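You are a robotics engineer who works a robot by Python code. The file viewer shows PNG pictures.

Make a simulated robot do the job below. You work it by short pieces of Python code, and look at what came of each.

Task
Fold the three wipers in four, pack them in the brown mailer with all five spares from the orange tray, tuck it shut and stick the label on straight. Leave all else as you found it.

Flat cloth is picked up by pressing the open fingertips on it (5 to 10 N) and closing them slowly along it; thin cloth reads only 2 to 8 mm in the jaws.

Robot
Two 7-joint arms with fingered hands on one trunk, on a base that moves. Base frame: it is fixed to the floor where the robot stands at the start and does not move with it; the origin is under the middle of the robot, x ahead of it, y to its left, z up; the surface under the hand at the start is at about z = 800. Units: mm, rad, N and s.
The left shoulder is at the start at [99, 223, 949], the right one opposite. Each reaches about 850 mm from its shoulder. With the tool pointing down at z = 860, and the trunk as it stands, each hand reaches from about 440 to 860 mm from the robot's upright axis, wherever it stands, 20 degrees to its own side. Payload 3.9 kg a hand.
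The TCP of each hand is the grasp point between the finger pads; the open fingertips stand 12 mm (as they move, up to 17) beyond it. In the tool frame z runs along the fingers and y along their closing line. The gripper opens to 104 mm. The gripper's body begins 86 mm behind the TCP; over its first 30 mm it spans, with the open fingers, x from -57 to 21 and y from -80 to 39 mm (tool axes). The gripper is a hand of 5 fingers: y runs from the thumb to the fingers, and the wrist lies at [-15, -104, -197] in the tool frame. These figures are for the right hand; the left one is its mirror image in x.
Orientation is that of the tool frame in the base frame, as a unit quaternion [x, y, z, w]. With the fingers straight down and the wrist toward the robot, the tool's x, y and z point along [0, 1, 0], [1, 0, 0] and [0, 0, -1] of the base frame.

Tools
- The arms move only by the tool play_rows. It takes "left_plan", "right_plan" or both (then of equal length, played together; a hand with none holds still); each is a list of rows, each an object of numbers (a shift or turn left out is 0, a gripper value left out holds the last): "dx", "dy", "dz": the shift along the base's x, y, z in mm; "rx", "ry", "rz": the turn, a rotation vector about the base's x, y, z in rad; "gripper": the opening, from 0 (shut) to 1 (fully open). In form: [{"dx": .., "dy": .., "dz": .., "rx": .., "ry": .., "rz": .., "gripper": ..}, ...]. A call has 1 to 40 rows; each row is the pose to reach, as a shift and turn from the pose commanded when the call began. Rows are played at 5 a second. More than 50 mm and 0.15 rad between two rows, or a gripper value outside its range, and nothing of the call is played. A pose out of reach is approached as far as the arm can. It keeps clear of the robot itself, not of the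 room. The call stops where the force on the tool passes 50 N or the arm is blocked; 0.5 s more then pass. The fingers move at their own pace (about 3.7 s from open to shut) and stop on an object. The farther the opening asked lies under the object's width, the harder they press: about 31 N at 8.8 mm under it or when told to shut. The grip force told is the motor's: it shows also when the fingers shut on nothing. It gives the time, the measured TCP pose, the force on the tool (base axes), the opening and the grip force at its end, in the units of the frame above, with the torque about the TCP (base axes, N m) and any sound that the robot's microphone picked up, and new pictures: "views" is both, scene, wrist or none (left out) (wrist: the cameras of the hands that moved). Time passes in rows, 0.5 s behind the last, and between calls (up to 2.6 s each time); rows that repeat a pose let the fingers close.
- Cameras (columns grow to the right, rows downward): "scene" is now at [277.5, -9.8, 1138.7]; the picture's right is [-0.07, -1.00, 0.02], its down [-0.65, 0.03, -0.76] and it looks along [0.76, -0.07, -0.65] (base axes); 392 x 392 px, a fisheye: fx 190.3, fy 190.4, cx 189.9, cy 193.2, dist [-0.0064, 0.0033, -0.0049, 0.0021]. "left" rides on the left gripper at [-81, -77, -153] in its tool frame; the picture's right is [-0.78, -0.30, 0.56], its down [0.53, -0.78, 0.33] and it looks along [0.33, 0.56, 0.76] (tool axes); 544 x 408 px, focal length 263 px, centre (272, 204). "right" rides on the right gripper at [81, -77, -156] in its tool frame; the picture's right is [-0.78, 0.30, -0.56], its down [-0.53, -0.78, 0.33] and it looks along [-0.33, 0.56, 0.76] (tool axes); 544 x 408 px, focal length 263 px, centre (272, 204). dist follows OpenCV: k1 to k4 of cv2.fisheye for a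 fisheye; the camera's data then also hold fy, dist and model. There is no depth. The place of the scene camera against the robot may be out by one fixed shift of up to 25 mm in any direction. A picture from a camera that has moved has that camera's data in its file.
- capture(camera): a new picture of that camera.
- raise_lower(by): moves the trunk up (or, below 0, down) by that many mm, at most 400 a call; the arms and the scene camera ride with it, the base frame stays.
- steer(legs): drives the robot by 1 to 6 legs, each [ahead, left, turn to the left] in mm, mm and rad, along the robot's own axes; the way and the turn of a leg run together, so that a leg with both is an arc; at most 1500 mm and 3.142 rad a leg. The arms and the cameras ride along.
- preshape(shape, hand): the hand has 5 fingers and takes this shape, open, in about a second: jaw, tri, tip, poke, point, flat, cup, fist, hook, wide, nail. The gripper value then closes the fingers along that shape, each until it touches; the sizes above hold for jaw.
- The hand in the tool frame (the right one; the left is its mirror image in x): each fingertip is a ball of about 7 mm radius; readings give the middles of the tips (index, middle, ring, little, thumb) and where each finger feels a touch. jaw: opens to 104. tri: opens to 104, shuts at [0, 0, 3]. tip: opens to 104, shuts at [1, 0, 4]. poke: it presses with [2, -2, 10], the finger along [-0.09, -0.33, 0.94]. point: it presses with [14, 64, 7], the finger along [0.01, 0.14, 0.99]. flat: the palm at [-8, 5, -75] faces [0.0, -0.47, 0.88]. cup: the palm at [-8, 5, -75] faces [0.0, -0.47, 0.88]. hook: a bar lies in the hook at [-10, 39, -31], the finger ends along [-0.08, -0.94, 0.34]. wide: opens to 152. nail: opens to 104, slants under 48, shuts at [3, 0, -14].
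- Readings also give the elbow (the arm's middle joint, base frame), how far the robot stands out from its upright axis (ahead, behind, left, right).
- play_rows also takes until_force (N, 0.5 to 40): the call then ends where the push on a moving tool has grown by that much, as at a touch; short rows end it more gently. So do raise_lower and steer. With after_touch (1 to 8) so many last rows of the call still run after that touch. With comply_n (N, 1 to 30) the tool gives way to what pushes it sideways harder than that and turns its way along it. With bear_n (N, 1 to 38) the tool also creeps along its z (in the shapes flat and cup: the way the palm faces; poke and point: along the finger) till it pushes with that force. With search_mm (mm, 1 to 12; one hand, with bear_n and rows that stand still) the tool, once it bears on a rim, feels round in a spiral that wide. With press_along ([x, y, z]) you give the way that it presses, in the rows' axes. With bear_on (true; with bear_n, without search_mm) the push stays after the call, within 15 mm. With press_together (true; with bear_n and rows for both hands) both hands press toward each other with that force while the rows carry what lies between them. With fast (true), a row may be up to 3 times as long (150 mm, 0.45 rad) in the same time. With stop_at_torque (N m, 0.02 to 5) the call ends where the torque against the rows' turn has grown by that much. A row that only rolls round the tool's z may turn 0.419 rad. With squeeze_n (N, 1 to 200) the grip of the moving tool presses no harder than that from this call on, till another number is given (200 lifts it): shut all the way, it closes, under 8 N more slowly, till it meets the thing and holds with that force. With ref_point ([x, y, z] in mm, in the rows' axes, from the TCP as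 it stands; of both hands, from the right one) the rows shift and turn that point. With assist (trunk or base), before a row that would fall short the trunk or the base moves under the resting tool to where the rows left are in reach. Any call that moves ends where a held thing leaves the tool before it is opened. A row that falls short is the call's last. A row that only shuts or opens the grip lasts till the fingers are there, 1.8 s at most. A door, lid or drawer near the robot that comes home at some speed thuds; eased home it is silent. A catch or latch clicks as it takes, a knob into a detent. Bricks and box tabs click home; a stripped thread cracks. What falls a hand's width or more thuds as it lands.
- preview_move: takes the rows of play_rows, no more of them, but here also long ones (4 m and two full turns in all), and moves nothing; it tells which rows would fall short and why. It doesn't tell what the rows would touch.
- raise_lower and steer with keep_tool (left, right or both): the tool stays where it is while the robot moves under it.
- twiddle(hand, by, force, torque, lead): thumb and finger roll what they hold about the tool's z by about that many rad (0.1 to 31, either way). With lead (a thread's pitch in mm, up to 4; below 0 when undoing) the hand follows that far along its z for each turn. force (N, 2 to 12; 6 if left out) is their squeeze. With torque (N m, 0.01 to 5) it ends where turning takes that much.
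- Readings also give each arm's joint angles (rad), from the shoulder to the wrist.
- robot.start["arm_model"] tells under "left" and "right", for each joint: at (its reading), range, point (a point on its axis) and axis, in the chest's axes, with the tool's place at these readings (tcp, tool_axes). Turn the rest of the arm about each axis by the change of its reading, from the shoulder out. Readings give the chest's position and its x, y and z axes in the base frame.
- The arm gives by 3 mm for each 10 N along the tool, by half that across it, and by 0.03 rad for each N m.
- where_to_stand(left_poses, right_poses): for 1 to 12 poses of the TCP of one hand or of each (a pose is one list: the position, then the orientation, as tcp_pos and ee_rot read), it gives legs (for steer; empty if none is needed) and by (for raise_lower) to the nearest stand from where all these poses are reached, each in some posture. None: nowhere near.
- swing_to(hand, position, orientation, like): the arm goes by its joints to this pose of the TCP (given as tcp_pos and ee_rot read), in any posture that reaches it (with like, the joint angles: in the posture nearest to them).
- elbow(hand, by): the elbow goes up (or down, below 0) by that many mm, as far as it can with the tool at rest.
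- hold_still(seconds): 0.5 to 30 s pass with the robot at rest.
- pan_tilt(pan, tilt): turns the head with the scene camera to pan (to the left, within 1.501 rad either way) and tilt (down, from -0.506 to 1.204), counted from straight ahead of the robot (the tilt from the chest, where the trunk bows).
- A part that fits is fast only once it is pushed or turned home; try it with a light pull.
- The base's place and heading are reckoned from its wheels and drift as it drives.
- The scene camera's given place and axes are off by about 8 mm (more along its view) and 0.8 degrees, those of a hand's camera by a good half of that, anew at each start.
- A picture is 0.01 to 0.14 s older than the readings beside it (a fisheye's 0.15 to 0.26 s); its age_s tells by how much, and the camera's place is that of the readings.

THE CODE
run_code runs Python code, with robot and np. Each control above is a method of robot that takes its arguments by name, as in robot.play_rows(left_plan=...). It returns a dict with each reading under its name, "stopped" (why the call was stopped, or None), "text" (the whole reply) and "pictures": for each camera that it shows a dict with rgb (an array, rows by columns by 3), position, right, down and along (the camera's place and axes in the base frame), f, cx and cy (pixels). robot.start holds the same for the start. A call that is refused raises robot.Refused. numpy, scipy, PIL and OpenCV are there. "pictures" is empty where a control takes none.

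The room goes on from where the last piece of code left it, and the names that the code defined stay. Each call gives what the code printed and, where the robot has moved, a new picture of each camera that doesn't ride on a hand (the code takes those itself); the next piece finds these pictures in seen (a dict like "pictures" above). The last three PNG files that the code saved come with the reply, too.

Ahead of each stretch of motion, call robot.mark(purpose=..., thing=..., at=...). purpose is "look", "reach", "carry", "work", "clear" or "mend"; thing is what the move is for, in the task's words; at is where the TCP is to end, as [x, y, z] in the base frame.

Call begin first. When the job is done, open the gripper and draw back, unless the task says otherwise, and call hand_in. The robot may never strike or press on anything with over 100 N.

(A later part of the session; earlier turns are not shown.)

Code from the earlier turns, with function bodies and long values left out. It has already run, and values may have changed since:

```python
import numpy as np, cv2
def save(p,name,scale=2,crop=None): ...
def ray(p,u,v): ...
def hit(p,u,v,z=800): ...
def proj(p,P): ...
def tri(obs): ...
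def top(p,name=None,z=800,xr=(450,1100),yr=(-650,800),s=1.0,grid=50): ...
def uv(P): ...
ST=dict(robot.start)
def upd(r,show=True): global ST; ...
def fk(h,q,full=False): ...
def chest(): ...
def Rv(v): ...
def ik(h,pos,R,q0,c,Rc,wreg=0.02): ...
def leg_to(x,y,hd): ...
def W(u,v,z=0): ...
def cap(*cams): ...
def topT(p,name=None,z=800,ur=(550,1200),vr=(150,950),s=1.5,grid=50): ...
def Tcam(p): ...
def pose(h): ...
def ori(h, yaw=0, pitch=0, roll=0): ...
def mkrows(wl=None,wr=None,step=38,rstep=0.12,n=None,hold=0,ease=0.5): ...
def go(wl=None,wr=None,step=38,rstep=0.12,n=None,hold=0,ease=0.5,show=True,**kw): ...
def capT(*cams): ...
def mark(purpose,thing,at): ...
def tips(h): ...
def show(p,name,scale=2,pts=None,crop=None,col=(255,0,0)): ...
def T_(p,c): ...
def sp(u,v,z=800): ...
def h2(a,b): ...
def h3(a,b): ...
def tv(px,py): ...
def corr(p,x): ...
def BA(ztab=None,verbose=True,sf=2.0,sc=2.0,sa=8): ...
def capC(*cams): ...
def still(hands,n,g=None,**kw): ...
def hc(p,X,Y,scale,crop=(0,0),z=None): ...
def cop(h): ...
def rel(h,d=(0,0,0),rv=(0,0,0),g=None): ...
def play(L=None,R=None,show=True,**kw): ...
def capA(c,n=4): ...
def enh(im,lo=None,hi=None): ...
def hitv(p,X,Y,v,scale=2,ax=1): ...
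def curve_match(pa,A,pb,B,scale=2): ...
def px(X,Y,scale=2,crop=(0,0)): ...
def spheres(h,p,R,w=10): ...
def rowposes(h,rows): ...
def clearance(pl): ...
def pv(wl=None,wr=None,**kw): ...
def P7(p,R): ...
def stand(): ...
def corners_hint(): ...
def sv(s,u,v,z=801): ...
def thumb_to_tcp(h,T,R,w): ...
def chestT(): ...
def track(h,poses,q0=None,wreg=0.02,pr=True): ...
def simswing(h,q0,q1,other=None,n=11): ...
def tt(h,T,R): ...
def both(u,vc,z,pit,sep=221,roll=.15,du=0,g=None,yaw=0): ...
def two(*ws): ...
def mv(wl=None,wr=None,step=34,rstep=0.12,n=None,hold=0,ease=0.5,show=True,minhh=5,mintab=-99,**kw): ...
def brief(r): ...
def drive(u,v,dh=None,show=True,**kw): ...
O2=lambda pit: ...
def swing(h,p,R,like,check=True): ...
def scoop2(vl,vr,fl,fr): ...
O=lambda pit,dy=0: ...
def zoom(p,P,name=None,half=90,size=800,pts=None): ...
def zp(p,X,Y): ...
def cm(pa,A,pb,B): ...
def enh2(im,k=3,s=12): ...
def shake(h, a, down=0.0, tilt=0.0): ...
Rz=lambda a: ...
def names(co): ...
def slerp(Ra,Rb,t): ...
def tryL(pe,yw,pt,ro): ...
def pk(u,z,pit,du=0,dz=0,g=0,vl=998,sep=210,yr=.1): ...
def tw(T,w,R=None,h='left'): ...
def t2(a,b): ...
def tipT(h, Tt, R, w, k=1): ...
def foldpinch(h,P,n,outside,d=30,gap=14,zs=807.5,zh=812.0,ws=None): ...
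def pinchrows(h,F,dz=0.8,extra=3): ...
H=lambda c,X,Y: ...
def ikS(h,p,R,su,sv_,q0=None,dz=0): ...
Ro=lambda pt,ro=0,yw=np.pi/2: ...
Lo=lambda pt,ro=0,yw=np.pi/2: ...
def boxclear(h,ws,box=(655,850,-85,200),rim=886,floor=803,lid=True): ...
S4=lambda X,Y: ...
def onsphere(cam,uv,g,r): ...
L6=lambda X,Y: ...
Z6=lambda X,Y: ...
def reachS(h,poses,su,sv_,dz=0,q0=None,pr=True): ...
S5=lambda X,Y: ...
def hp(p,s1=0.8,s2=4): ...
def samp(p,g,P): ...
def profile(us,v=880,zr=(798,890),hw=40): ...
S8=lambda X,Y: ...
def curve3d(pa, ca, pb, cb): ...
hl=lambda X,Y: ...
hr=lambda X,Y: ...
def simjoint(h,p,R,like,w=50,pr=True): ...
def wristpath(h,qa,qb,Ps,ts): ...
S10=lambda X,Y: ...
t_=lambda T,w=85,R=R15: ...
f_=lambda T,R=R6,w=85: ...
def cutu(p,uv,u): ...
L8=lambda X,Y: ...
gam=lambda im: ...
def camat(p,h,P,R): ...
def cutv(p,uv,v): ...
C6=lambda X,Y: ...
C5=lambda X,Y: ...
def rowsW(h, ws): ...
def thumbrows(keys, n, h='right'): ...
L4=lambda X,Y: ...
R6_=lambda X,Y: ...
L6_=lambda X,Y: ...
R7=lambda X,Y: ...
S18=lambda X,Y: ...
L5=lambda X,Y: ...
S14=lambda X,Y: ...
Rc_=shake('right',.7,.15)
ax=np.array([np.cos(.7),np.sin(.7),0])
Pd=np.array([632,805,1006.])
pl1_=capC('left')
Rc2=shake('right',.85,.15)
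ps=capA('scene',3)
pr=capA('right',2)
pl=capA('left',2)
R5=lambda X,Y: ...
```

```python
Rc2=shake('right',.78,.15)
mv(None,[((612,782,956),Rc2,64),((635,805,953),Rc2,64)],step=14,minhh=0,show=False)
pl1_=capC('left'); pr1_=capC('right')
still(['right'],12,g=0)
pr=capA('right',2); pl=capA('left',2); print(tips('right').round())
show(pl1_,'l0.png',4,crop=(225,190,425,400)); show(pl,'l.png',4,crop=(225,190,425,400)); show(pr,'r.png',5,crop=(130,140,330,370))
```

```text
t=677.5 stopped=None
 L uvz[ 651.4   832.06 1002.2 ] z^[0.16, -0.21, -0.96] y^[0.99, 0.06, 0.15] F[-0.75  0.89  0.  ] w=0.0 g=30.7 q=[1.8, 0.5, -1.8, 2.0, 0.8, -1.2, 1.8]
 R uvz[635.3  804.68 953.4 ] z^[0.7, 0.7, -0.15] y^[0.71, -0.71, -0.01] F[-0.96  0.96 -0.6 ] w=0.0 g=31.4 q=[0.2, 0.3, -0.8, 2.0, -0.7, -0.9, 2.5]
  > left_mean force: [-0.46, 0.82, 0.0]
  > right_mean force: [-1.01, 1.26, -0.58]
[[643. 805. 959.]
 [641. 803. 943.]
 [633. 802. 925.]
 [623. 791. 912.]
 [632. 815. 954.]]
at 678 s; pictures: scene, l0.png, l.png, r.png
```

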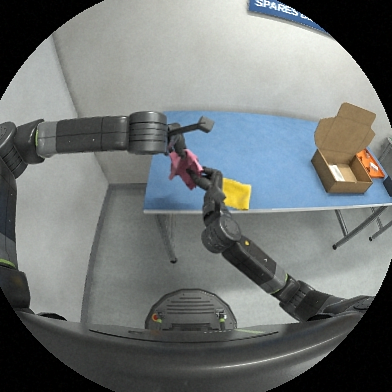

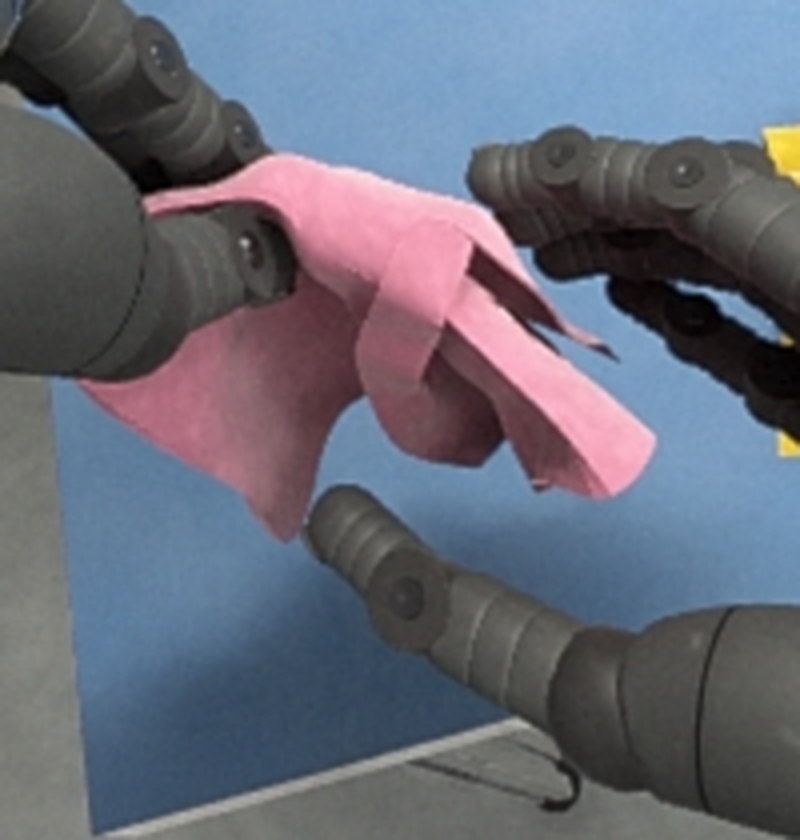

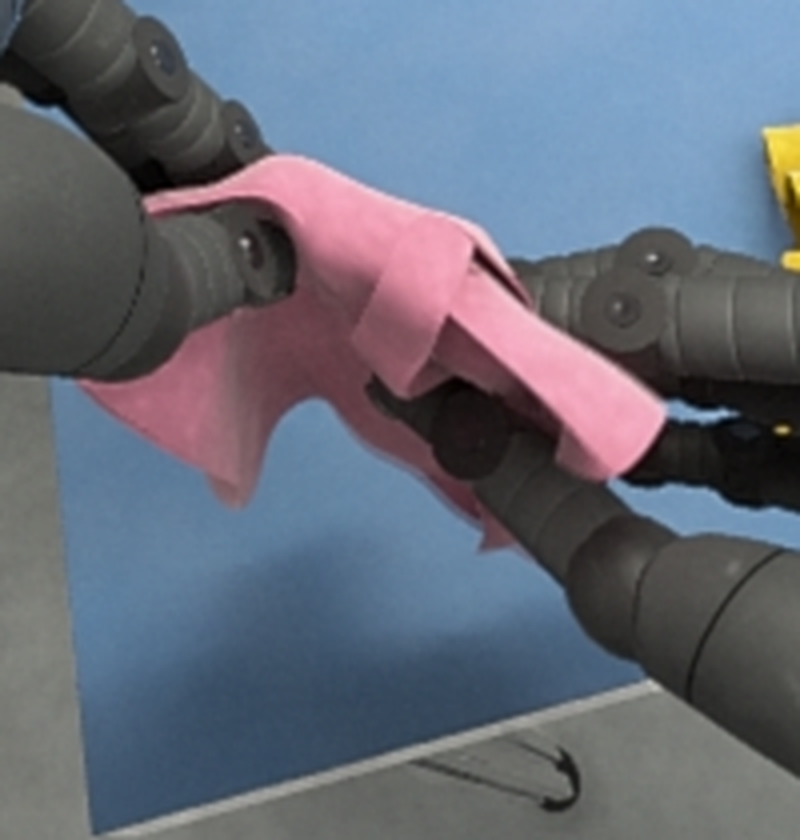

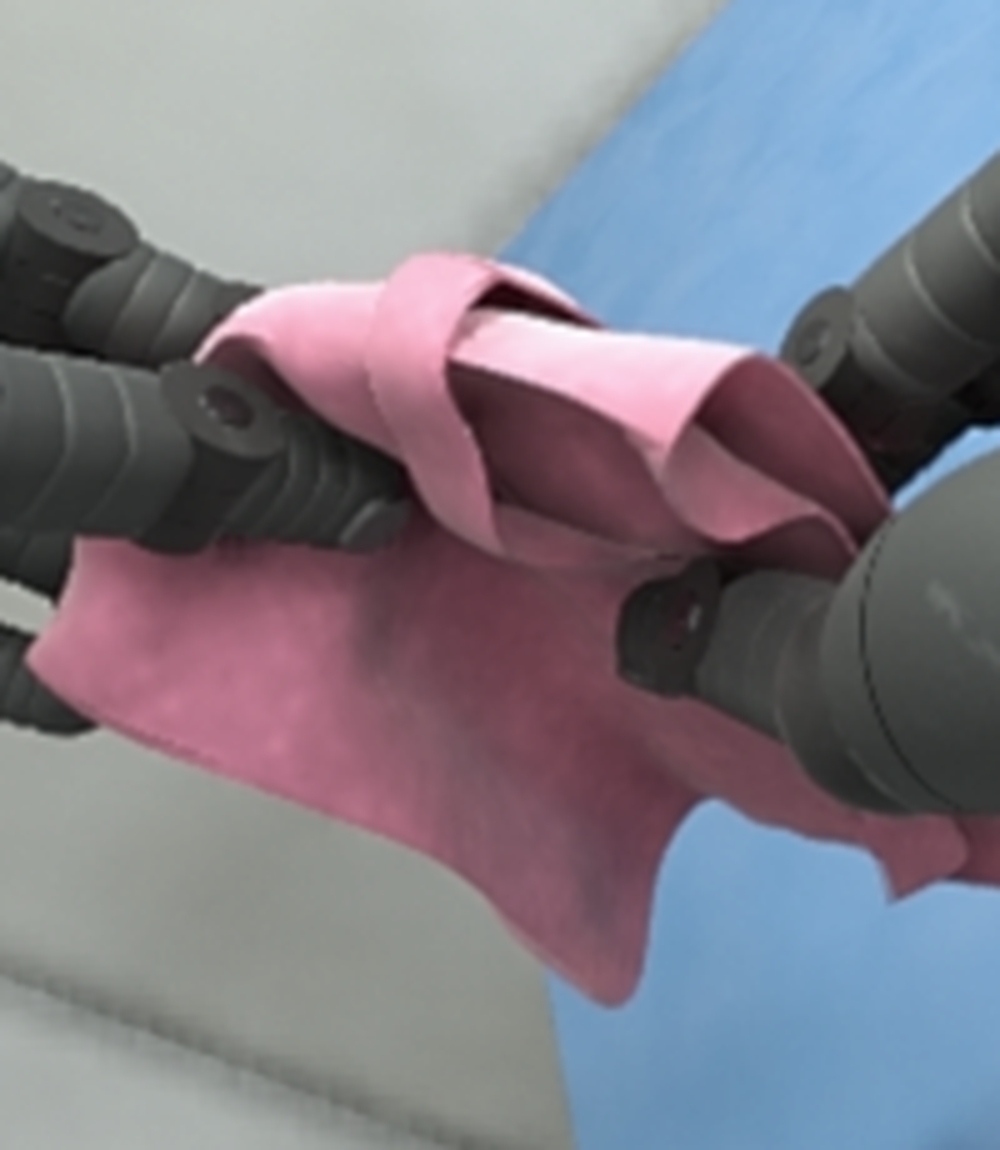

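```python
pl0,Rl0=pose('left'); pr0,Rr0=pose('right'); axr=np.cross(Rr0[:,2],[0,0,-1]); axr/=np.linalg.norm(axr); print(axr)
wl=[];wr=[]
for t in (.33,.66,1):
    M=Rv(axr*.95*t); c_=pr0+np.array([-10,-10,45])*t
    wr.append((c_,M@Rr0,0)); wl.append((c_+M@(pl0-pr0)*(1-.05*t),M@Rl0,0))
print(wl[-1][0].round(),wl[-1][1].round(2),wr[-1][0].round(),wr[-1][1].round(2)); track('left',wl); track('right',wr); pv(wl,wr,rstep=.1)
```

```text
[-0.71  0.71  0.  ]
[ 659.  839. 1002.] [[-0.35  0.85 -0.38]
 [ 0.65 -0.07 -0.76]
 [-0.67 -0.51 -0.53]] [625. 795. 998.] [[ 0.63  0.7   0.32]
 [ 0.63 -0.71  0.32]
 [ 0.45 -0.   -0.89]]
0 [1.5, 0.58, -1.42, 1.82, 1.03, -1.18, 1.52] e=0,0.00 elbow [ 440. 1203. 1152.]
1 [1.39, 0.61, -1.28, 1.68, 1.32, -1.11, 1.37] e=0,0.00 elbow [ 430. 1213. 1125.]
2 [1.25, 0.6, -1.12, 1.53, 1.59, -1.11, 1.23] e=0,0.00 elbow [ 423. 1209. 1090.]
0 [0.31, 0.14, -0.68, 2.15, -0.41, -1.28, 1.91] e=0,0.00 elbow [266. 559. 869.]
1 [0.51, 0.04, -0.67, 2.13, -0.3, -1.72, 1.65] e=0,0.00 elbow [326. 592. 894.]
2 [0.63, -0.19, -0.56, 1.99, -0.45, -2.01, 1.26] e=0,0.00 elbow [354. 666. 923.]
11 rows: every row is in reach || hand-hand (29, 8, 16, 12)  table (np.float64(109.5), 0, 'right', 15)
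at 681 s; pictures: scene
```

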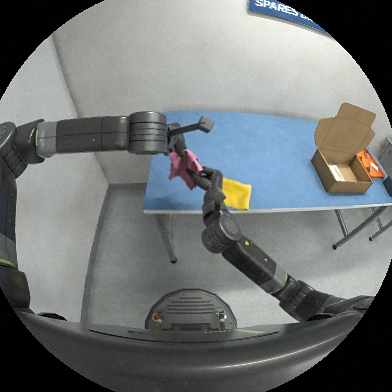

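```python
wl=[];wr=[]
for t in (.33,.66,1):
    M=Rz(.35*t)@Rv(axr*.9*t); c_=pr0+np.array([-10,-25,45])*t
    wr.append((c_,M@Rr0,0)); wl.append((c_+M@(pl0-pr0)*(1-.05*t),M@Rl0,0))
track('left',wl); track('right',wr)
mark('carry','pink wiper',wr[-1][0])
mv(wl,wr,rstep=.1,minhh=0)
mark('clear','pink wiper',(690,930,1040))
play([rel('left',(0.5*i,1.0*i,0.5*i),g=30) for i in range(1,5)],None,show=False)
pl0,Rl0=pose('left'); pr0,Rr0=pose('right')
Rl1=ori('left',.6,.3,.4); Rr1=ori('right',.3,.1,.1)
wl=[(pl0-Rl0[:,2]*32,Rl0,32),(pl0-Rl0[:,2]*60+[-5,35,0],slerp(Rl0,Rl1,.4),36),((670,980,1020),Rl1,40)]
wr=[(pr0+[0,-3,0],slerp(Rr0,Rr1,.15),0),(pr0+[4,-18,2],slerp(Rr0,Rr1,.55),0),((640,730,1005),Rr1,0)]
mv(wl,wr,step=24,rstep=.1,minhh=0)
ps=capA('scene',3); pr=capA('right',2); pl=capA('left',2)
show(pl,'l.png',2); show(pr,'r.png',2); show(ps,'s.png',10,crop=(163,125,263,205))
```

```text
0 [1.54, 0.56, -1.46, 1.87, 0.96, -1.26, 1.71] e=0,0.00 elbow [ 445. 1196. 1161.]
1 [1.42, 0.62, -1.33, 1.84, 1.09, -1.19, 1.79] e=0,0.00 elbow [ 431. 1213. 1132.]
2 [1.23, 0.66, -1.15, 1.86, 1.16, -1.11, 1.89] e=0,0.00 elbow [ 410. 1227. 1087.]
0 [0.3, 0.22, -0.63, 2.17, -0.24, -1.18, 1.85] e=0,0.00 elbow [265. 532. 873.]
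1 [0.62, 0.35, -0.73, 2.18, 0.09, -1.53, 1.75] e=0,0.00 elbow [348. 494. 926.]
2 [1.21, 0.55, -1.19, 2.1, 0.59, -1.61, 1.94] e=0,0.00 elbow [ 433.  438. 1075.]
11 rows hand-hand (29, 9, 16, 12)  table (np.float64(109.5), 0, 'right', 15)
t=683.7 stopped=None
 L uvz[ 641.6   832.52 1004.5 ] z^[-0.08, -0.82, -0.57] y^[0.84, 0.25, -0.49] F[ 0.07  0.21 -0.4 ] w=0.0 g=30.1 q=[1.5, 0.7, -1.6, 1.9, 1.3, -0.9, 2.0]
 R uvz[625.44 780.13 998.1 ] z^[0.22, 0.45, -0.87] y^[0.91, -0.42, 0.01] F[ 1.28 -0.4   0.3 ] w=0.0 g=31.5 q=[0.9, 0.4, -0.8, 2.1, 0.4, -1.8, 1.6]
16 rows hand-hand (46, 0, 16, 16)  table (np.float64(173.8), 0, 'left', 15)
t=688.7 stopped=None
 L uvz[ 670.44  980.71 1020.2 ] z^[0.01, -0.48, -0.88] y^[0.79, -0.54, 0.3] F[-0.03  0.2   0.3 ] w=40.0 g=0.2 q=[1.4, 1.0, -1.3, 1.7, 1.9, -0.7, -0.1]
 R uvz[ 639.9   730.08 1005.3 ] z^[0.06, 0.13, -0.99] y^[0.95, 0.29, 0.1] F[ 0.29 -0.56  0.1 ] w=0.0 g=31.0 q=[1.1, 0.6, -0.8, 2.0, 0.8, -1.5, 0.8]
at 689 s; pictures: scene, l.png, r.png, s.png
```

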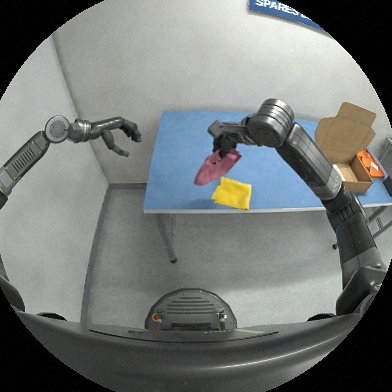

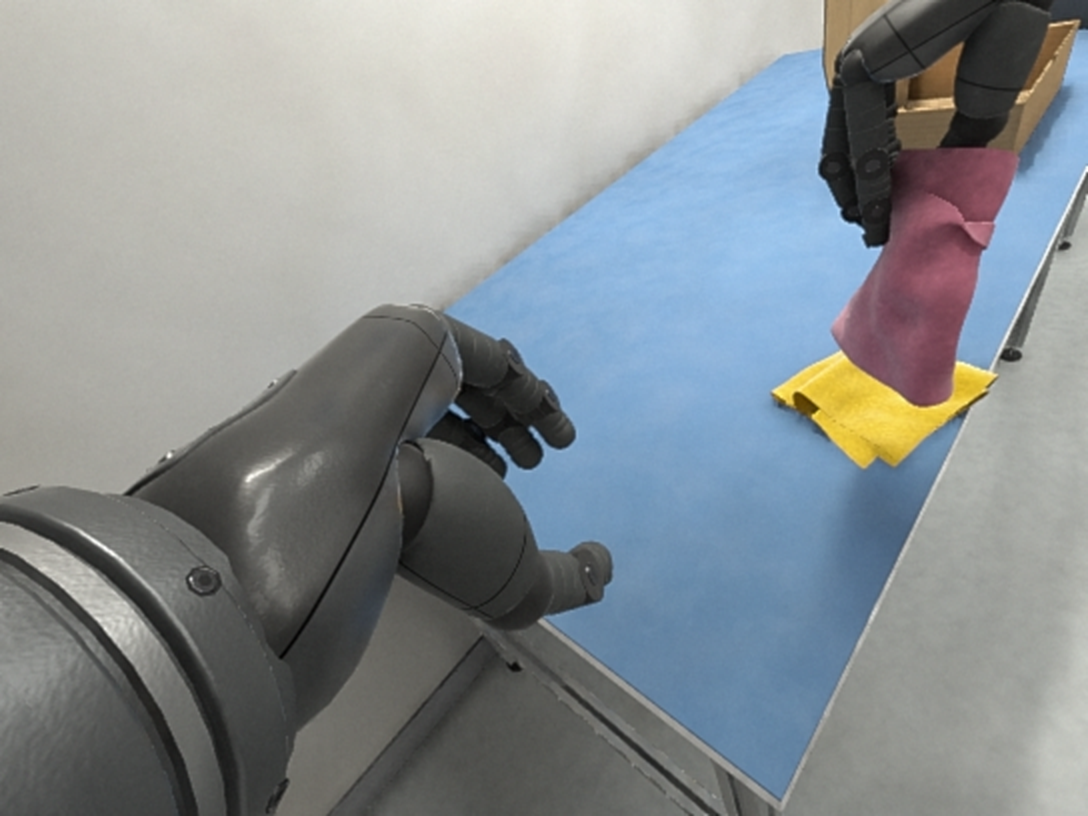

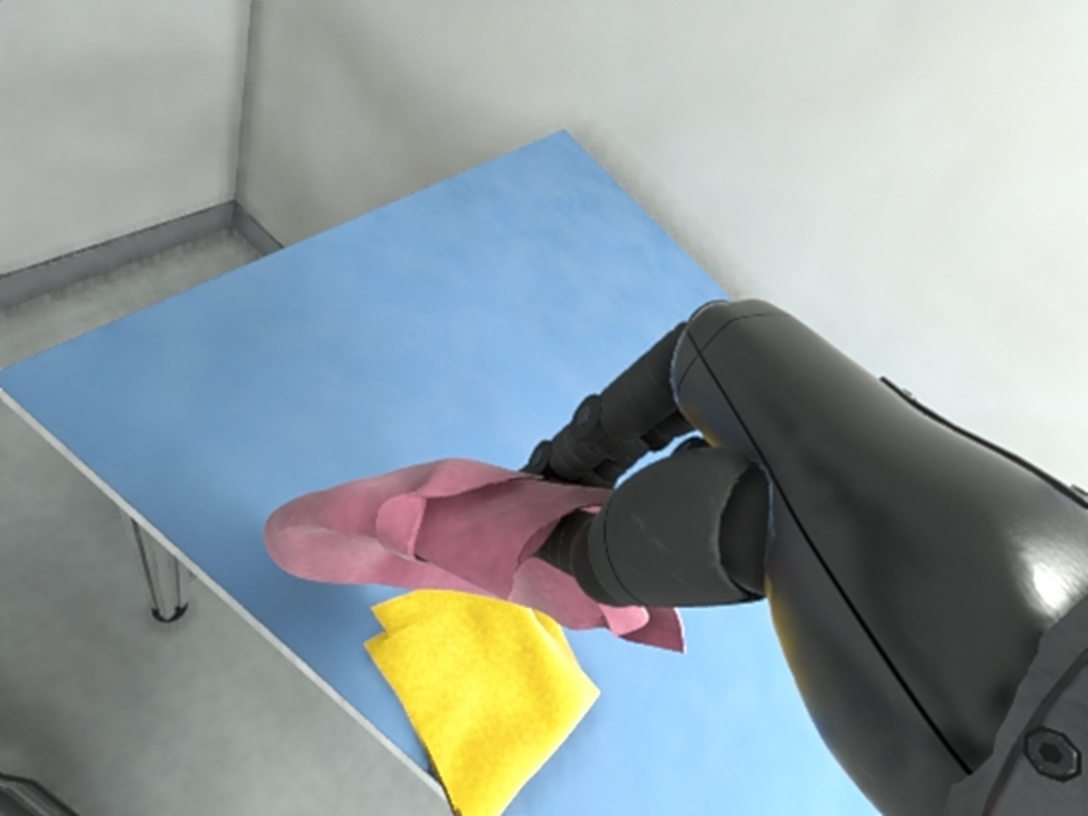

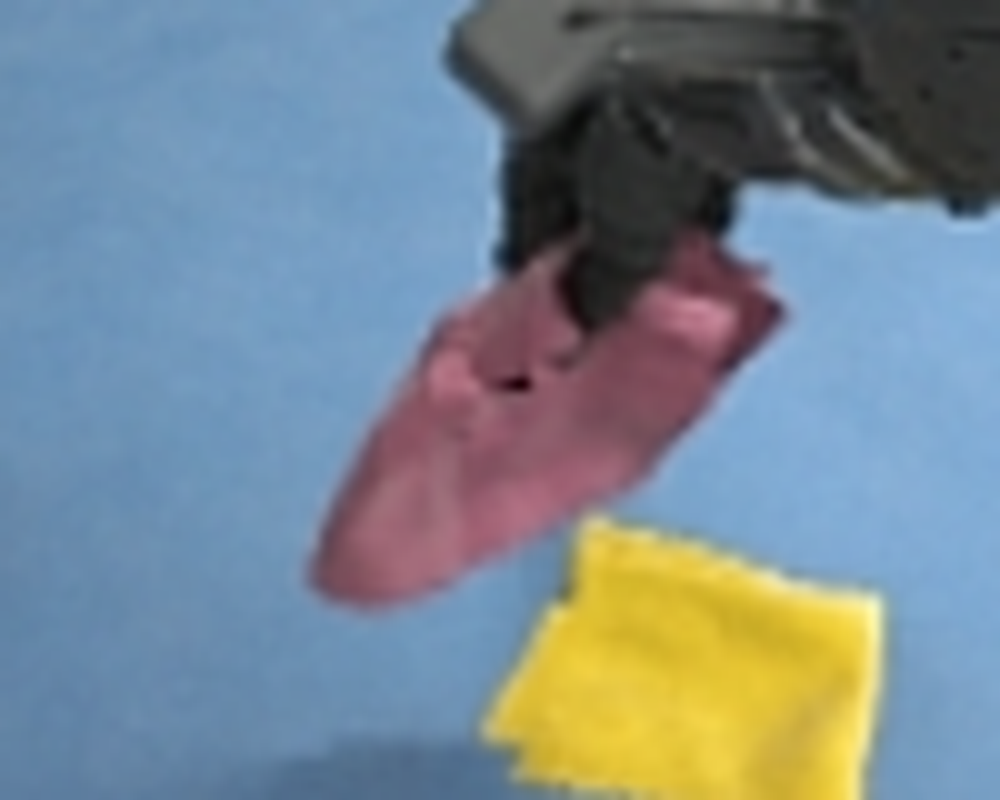

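```python
ps=capA('scene',4); pr=capA('right',3); pl=capA('left',3)
show(pl,'l.png',6,crop=(400,55,530,215)); show(pr,'r.png',4.5,crop=(125,210,360,340))
S10=lambda X,Y:(ps,163+(X+.5)/10-.5,125+(Y+.5)/10-.5); p,R=pose('right')
for nm,o in dict(S1S2=[H(pl,932,405),H(pr,268,545),S10(325,595)],S2S4=[H(pl,833,335),S10(650,478)],innertip=[H(pl,1018,153),H(pr,510,600)],cuff=[H(pl,990,240),H(pr,400,550)],corner=[H(pr,685,652),S10(788,313)],c1=[H(pr,645,618),S10(735,325)]).items():
    P,res=tri(o); print(nm,P.round(),np.round(res,1),(R.T@(P-p)).round())
```

```text
S1S2 [590. 794. 936.] [0.7 2.5 2.1] [ 68. -36.  74.]
S2S4 [683. 682. 883.] [1.7 1.7] [-72.  15. 117.]
innertip [ 589.  732. 1042.] [0.6 0.6] [ 21. -44. -40.]
cuff [ 589.  758. 1014.] [1.1 1.1] [ 42. -39.  -8.]
corner [ 626.  668. 1018.] [1.5 1.5] [-53. -30. -22.]
c1 [ 632.  680. 1008.] [1.7 1.7] [-45. -22.  -9.]
at 689 s; pictures: l.png, r.png
```

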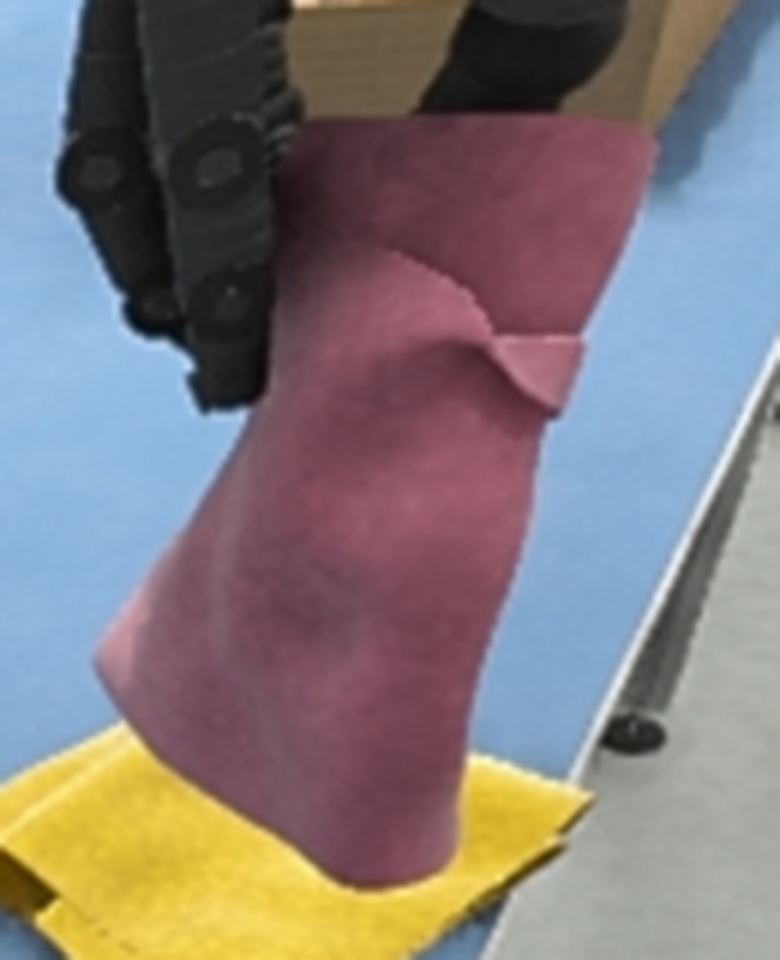

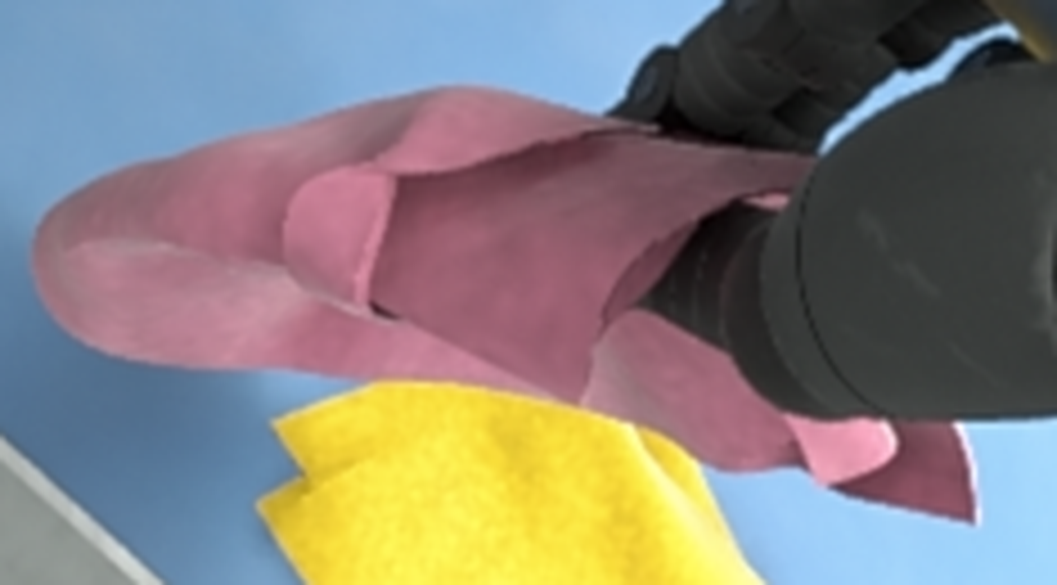

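```python
print(stand()); print(pose('right')); print(pose('left'))
```

```text
(array([142.92, 812.  ,   0.  ]), 0.009000000000000008)
(array([ 639.9 ,  730.08, 1005.3 ]), array([[-0.3 ,  0.95,  0.06],
       [ 0.95,  0.29,  0.13],
       [ 0.11,  0.1 , -0.99]]))
(array([ 670.44,  980.71, 1020.2 ]), array([[ 0.62,  0.79,  0.01],
       [ 0.69, -0.54, -0.48],
       [-0.37,  0.3 , -0.88]]))
at 689 s; pictures: none, as the robot has not moved
```

```python
ps,pl,pr=capC('scene','left','right')
show(ps,'a.png',2.5); show(pl,'b.png',2); show(pr,'c.png',2)
print(ST['chest position'] if 'chest position' in ST else [k for k in ST.keys()])
```

```text
[250.9, 784.2, 1178.3]
at 689 s; pictures: a.png, b.png, c.png
```

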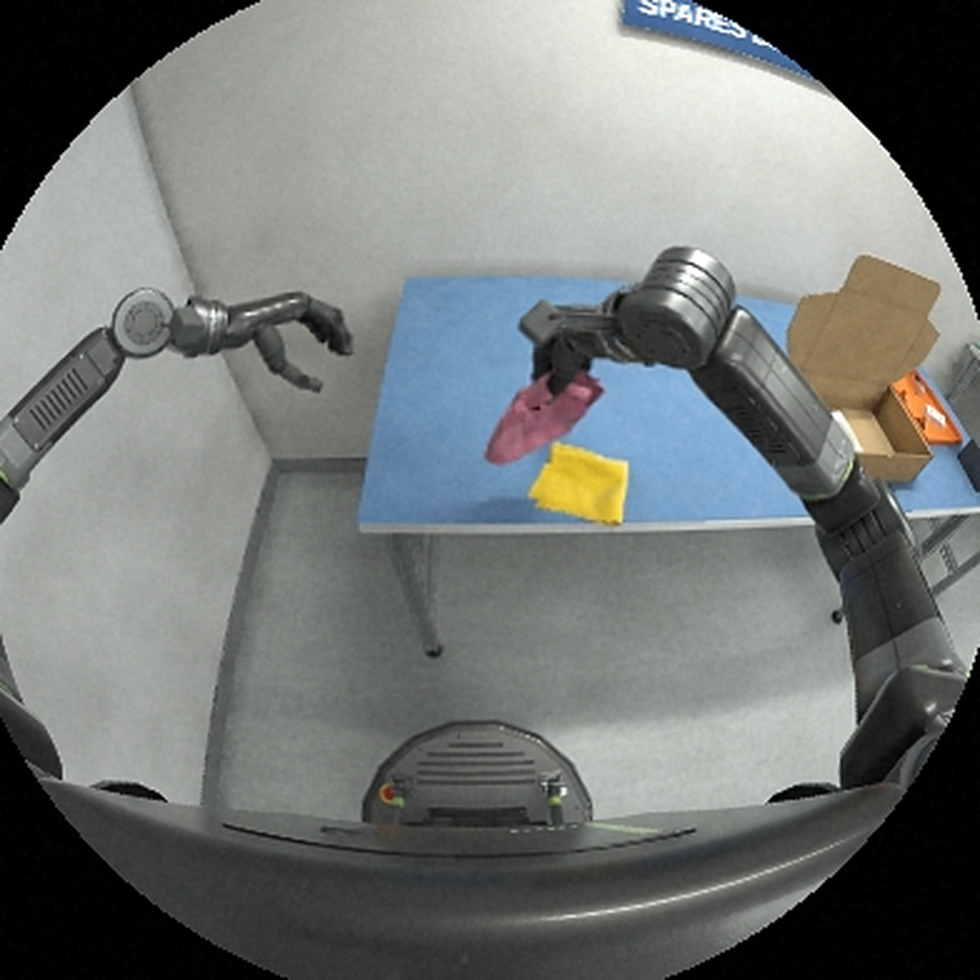

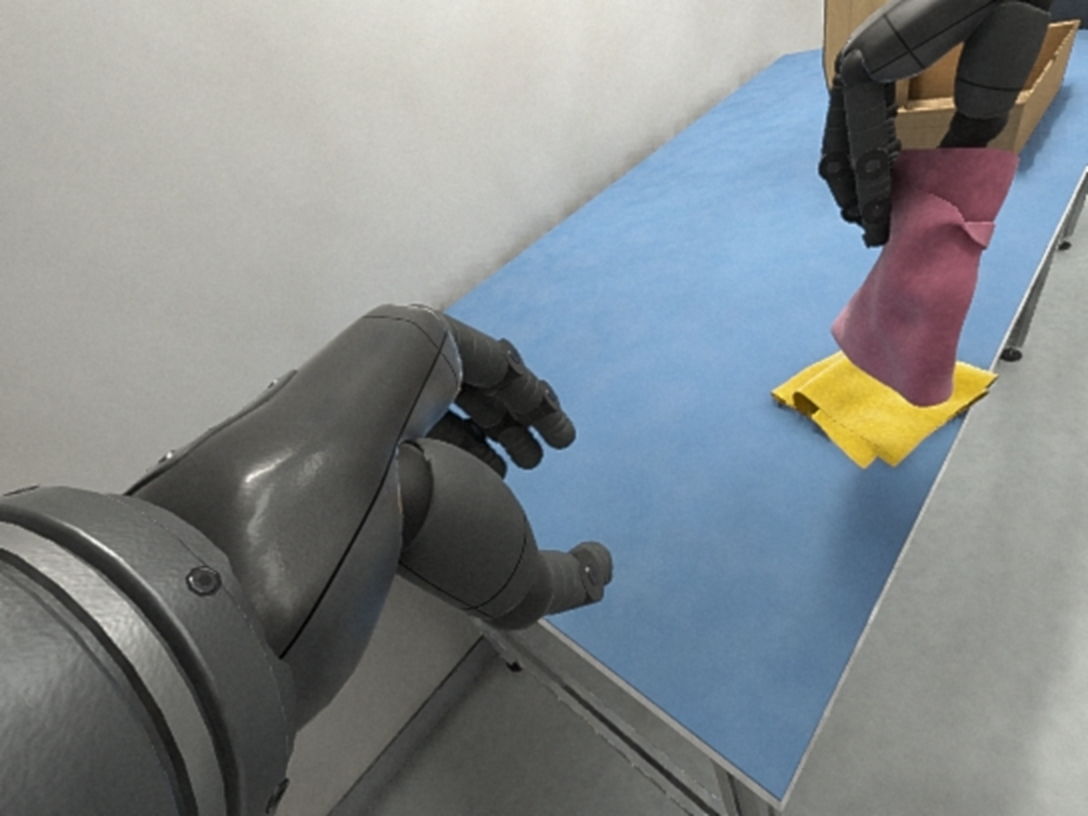

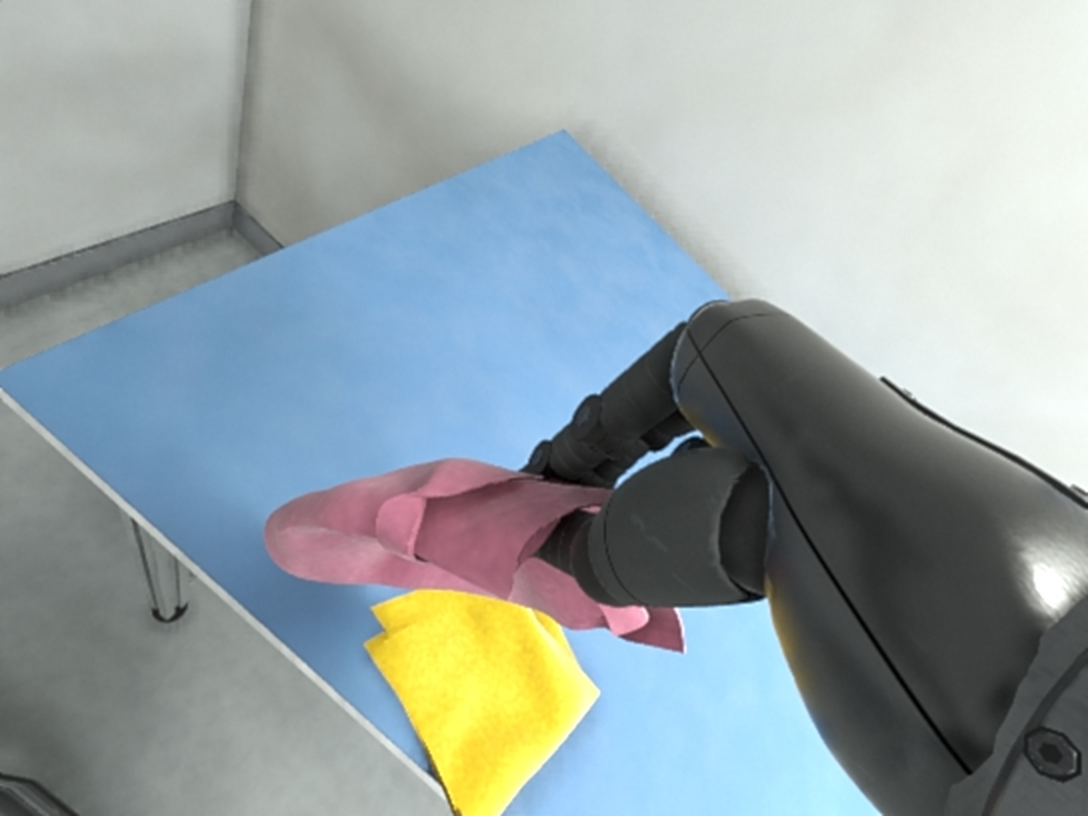

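```python
yw=1.42
path=[((690,560,1005),ori('right',.7,.1,.03),0),((740,400,990),ori('right',1.15,.1,-.05),0),((752,262,965),Ro(.1,-.12,yw),0),((752,195,955),Ro(.15,-.12,yw),0),((750,142,925),Ro(.25,-.12,yw),0),((748,105,882),Ro(.35,-.12,yw),0),((746,80,852),Ro(.45,-.12,yw),0),((744,62,840),Ro(.55,-.12,yw),0)]
for su,sv_ in [(200,500),(250,500),(200,430),(250,430),(300,470)]:
    print(su,sv_)
    o=reachS('right',path[2:],su,sv_,pr=False)
    print([ (round(e),round(er,2)) for q,e,er in o], np.round(o[0][0],1), np.round(o[-1][0],1))
print(boxclear('right',path[2:]))
for su,sv_ in [(150,500),(200,500),(200,430),(250,430)]:
  for yw2 in [0,.4,.8]:
    o=reachS('left',[((560,620,800),ori('left',yw2,1.3,.15)),((600,630,830),ori('left',yw2,1.25,.15)),((600,630,980),ori('left',yw2,.8,.15))],su,sv_,pr=False)
    print(su,sv_,yw2,[ (round(e),round(er,2)) for q,e,er in o], np.round(o[0][0],1))
```

```text
200 500
[(0, np.float64(0.0)), (0, np.float64(0.0)), (0, np.float64(0.0)), (0, np.float64(0.0)), (3, np.float64(0.06)), (7, np.float64(0.15))] [ 1.2  0.8 -0.9  1.3  1.8 -1.3 -1.1] [ 1.1  0.7 -0.3  0.1  1.7 -1.7 -2.1]
250 500
[(0, np.float64(0.0)), (0, np.float64(0.0)), (0, np.float64(0.0)), (0, np.float64(0.0)), (0, np.float64(0.0)), (1, np.float64(0.02))] [ 1.1  1.  -0.9  1.6  1.8 -1.3 -1. ] [ 1.   0.7 -0.3  0.2  1.8 -1.8 -2.1]
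200 430
[(0, np.float64(0.0)), (0, np.float64(0.0)), (0, np.float64(0.0)), (0, np.float64(0.0)), (0, np.float64(0.0)), (0, np.float64(0.01))] [ 1.2  0.7 -0.9  1.4  1.7 -1.3 -0.9] [ 1.   0.6 -0.3  0.2  1.8 -1.7 -2. ]
250 430
[(0, np.float64(0.0)), (0, np.float64(0.0)), (0, np.float64(0.0)), (0, np.float64(0.0)), (0, np.float64(0.0)), (0, np.float64(0.0))] [ 1.1  0.8 -0.9  1.6  1.7 -1.2 -0.8] [ 0.7  0.8 -0.3  0.8  2.  -1.6 -1.8]
300 470
[(0, np.float64(0.0)), (0, np.float64(0.0)), (0, np.float64(0.0)), (0, np.float64(0.0)), (0, np.float64(0.0)), (0, np.float64(0.0))] [ 1.   1.  -0.8  1.8  1.8 -1.2 -0.8] [ 0.5  0.9 -0.2  0.9  2.1 -1.6 -1.8]
[(47, 'dust', 8), (48, 'dust', 15), (50, 'dust', 15), (52, 'dust', 15), (39, 'right', 4), (7, 'right', 4)]
150 500 0 [(0, np.float64(0.0)), (0, np.float64(0.0)), (0, np.float64(0.0))] [ 0.   0.5 -1.   1.6  1.1  1.1 -0.8]
150 500 0.4 [(0, np.float64(0.0)), (0, np.float64(0.0)), (0, np.float64(0.0))] [ 0.2  0.7 -1.1  1.6  0.9  1.  -0.3]
150 500 0.8 [(0, np.float64(0.0)), (0, np.float64(0.0)), (0, np.float64(0.0))] [ 0.4  0.8 -1.2  1.4  0.5  1.1  0.3]
200 500 0 [(0, np.float64(0.0)), (0, np.float64(0.0)), (4, np.float64(0.04))] [-0.1  0.6 -1.   1.7  1.1  1.1 -0.8]
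200 500 0.4 [(0, np.float64(0.0)), (0, np.float64(0.0)), (0, np.float64(0.0))] [ 0.   0.8 -1.1  1.7  0.9  1.  -0.4]
200 500 0.8 [(0, np.float64(0.0)), (0, np.float64(0.0)), (0, np.float64(0.0))] [ 0.3  0.8 -1.2  1.5  0.5  1.1  0.2]
200 430 0 [(0, np.float64(0.0)), (0, np.float64(0.0)), (5, np.float64(0.06))] [-0.1  0.7 -0.9  1.7  1.1  1.2 -0.7]
200 430 0.4 [(0, np.float64(0.0)), (0, np.float64(0.0)), (0, np.float64(0.0))] [ 0.   0.9 -1.   1.6  0.8  1.1 -0.2]
200 430 0.8 [(0, np.float64(0.0)), (0, np.float64(0.0)), (0, np.float64(0.0))] [ 0.2  0.9 -1.1  1.4  0.5  1.2  0.3]
250 430 0 [(0, np.float64(0.0)), (0, np.float64(0.0)), (12, np.float64(0.22))] [-0.2  0.7 -0.9  1.8  1.   1.3 -0.7]
250 430 0.4 [(0, np.float64(0.0)), (0, np.float64(0.0)), (1, np.float64(0.02))] [-0.1  0.9 -1.   1.7  0.8  1.2 -0.3]
250 430 0.8 [(0, np.float64(0.0)), (0, np.float64(0.0)), (0, np.float64(0.0))] [-0.3  0.1  0.3  1.5  2.3 -1.4 -1.9]
at 689 s; pictures: none, as the robot has not moved
```

```python
mark('carry','pink wiper',(727,348,1005))
drive(230,430)
ps,pl,pr=capC('scene','left','right')
show(ps,'a.png',2.5); show(pl,'b.png',2); show(pr,'c.png',2)
print(pose('right')[0],pose('left')[0])
```

```text
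t=691.4 stopped=None
 L uvz[ 757.07  602.22 1019.8 ] z^[0.01, -0.48, -0.88] y^[0.79, -0.54, 0.3] F[-0.08 -0.11 -0.3 ] w=40.0 g=0.1 q=[1.4, 1.0, -1.3, 1.7, 1.9, -0.7, -0.1]
 R uvz[ 725.97  351.91 1005.7 ] z^[0.06, 0.13, -0.99] y^[0.95, 0.29, 0.1] F[ 0.37 -0.45  0.2 ] w=0.0 g=31.1 q=[1.1, 0.6, -0.8, 2.0, 0.8, -1.5, 0.8]
stand (array([229.57, 431.5 ,   0.  ]), 0.009000000000000008)
[ 725.97  351.91 1005.7 ] [ 757.07  602.22 1019.8 ]
at 691 s; pictures: scene, a.png, b.png, c.png
```

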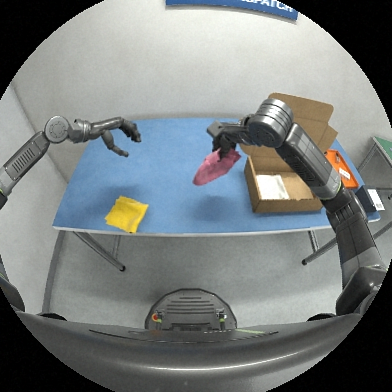

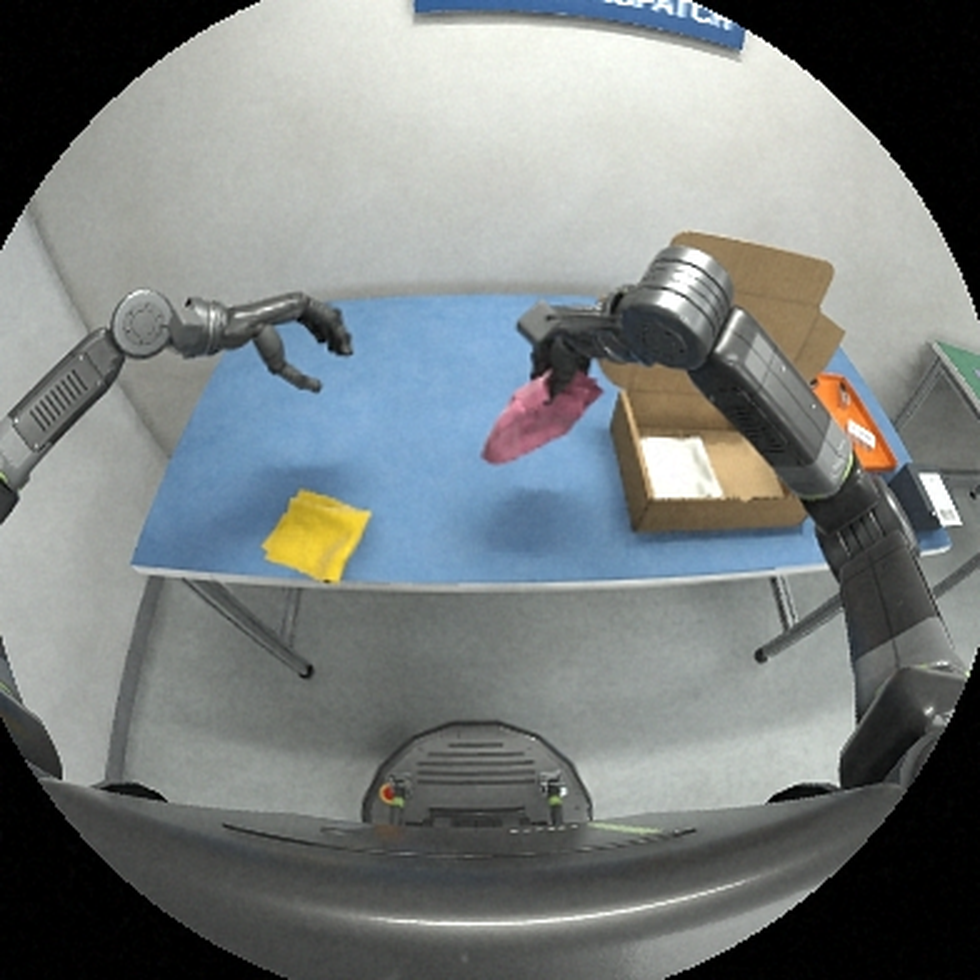

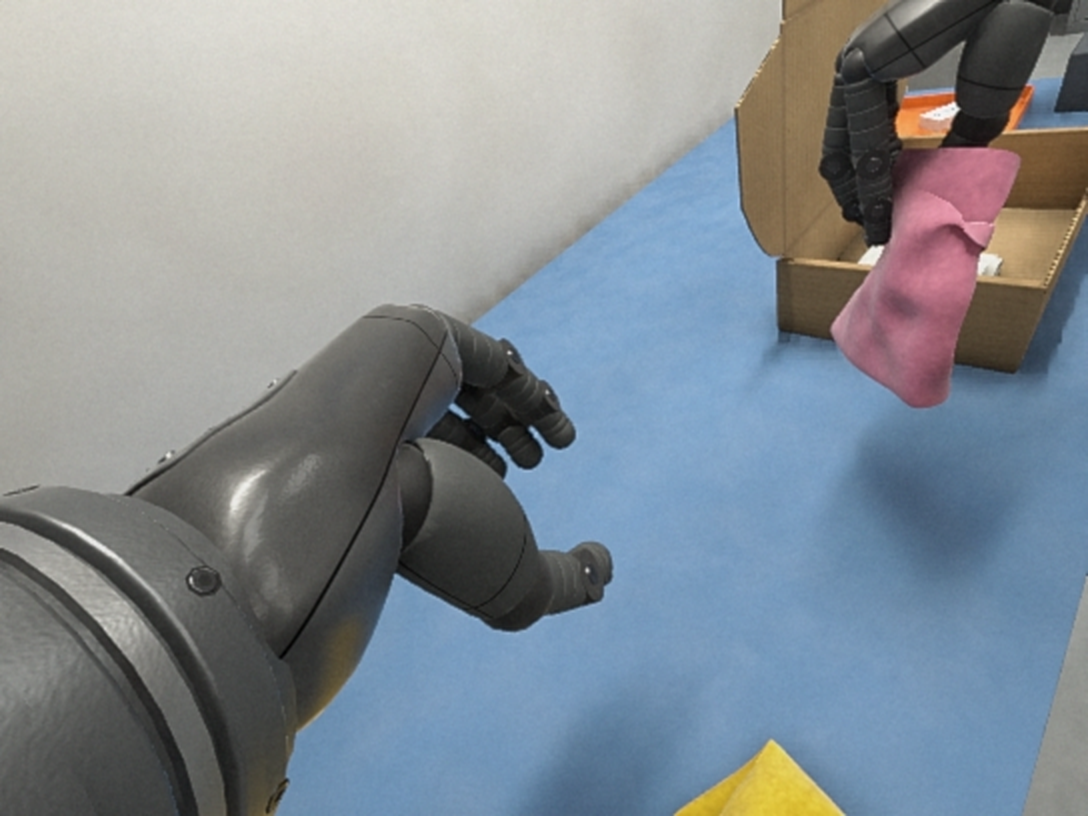

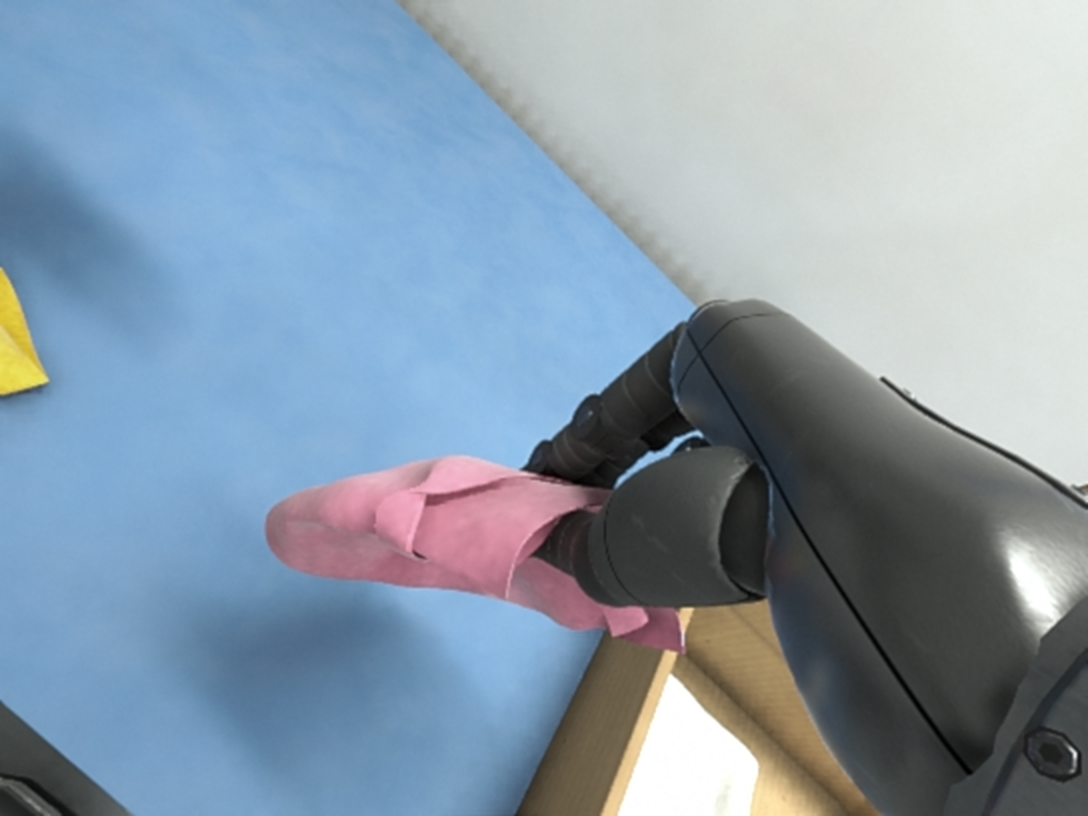

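```python
BX=np.array([[653,208,886],[653,208,800],[850,208,886],[850,208,800],[653,-89,886],[653,-89,800],[850,-89,886],[690,48,820],[828,48,820],[690,190,820],[828,190,820]])
show(ps,'a.png',6,pts=BX,crop=(220,80,360,240)); show(pl,'b.png',4,pts=BX,crop=(340,0,544,230)); show(pr,'c.png',3,pts=BX,crop=(220,230,500,408))
```

```text
at 691 s; pictures: a.png, b.png, c.png
```

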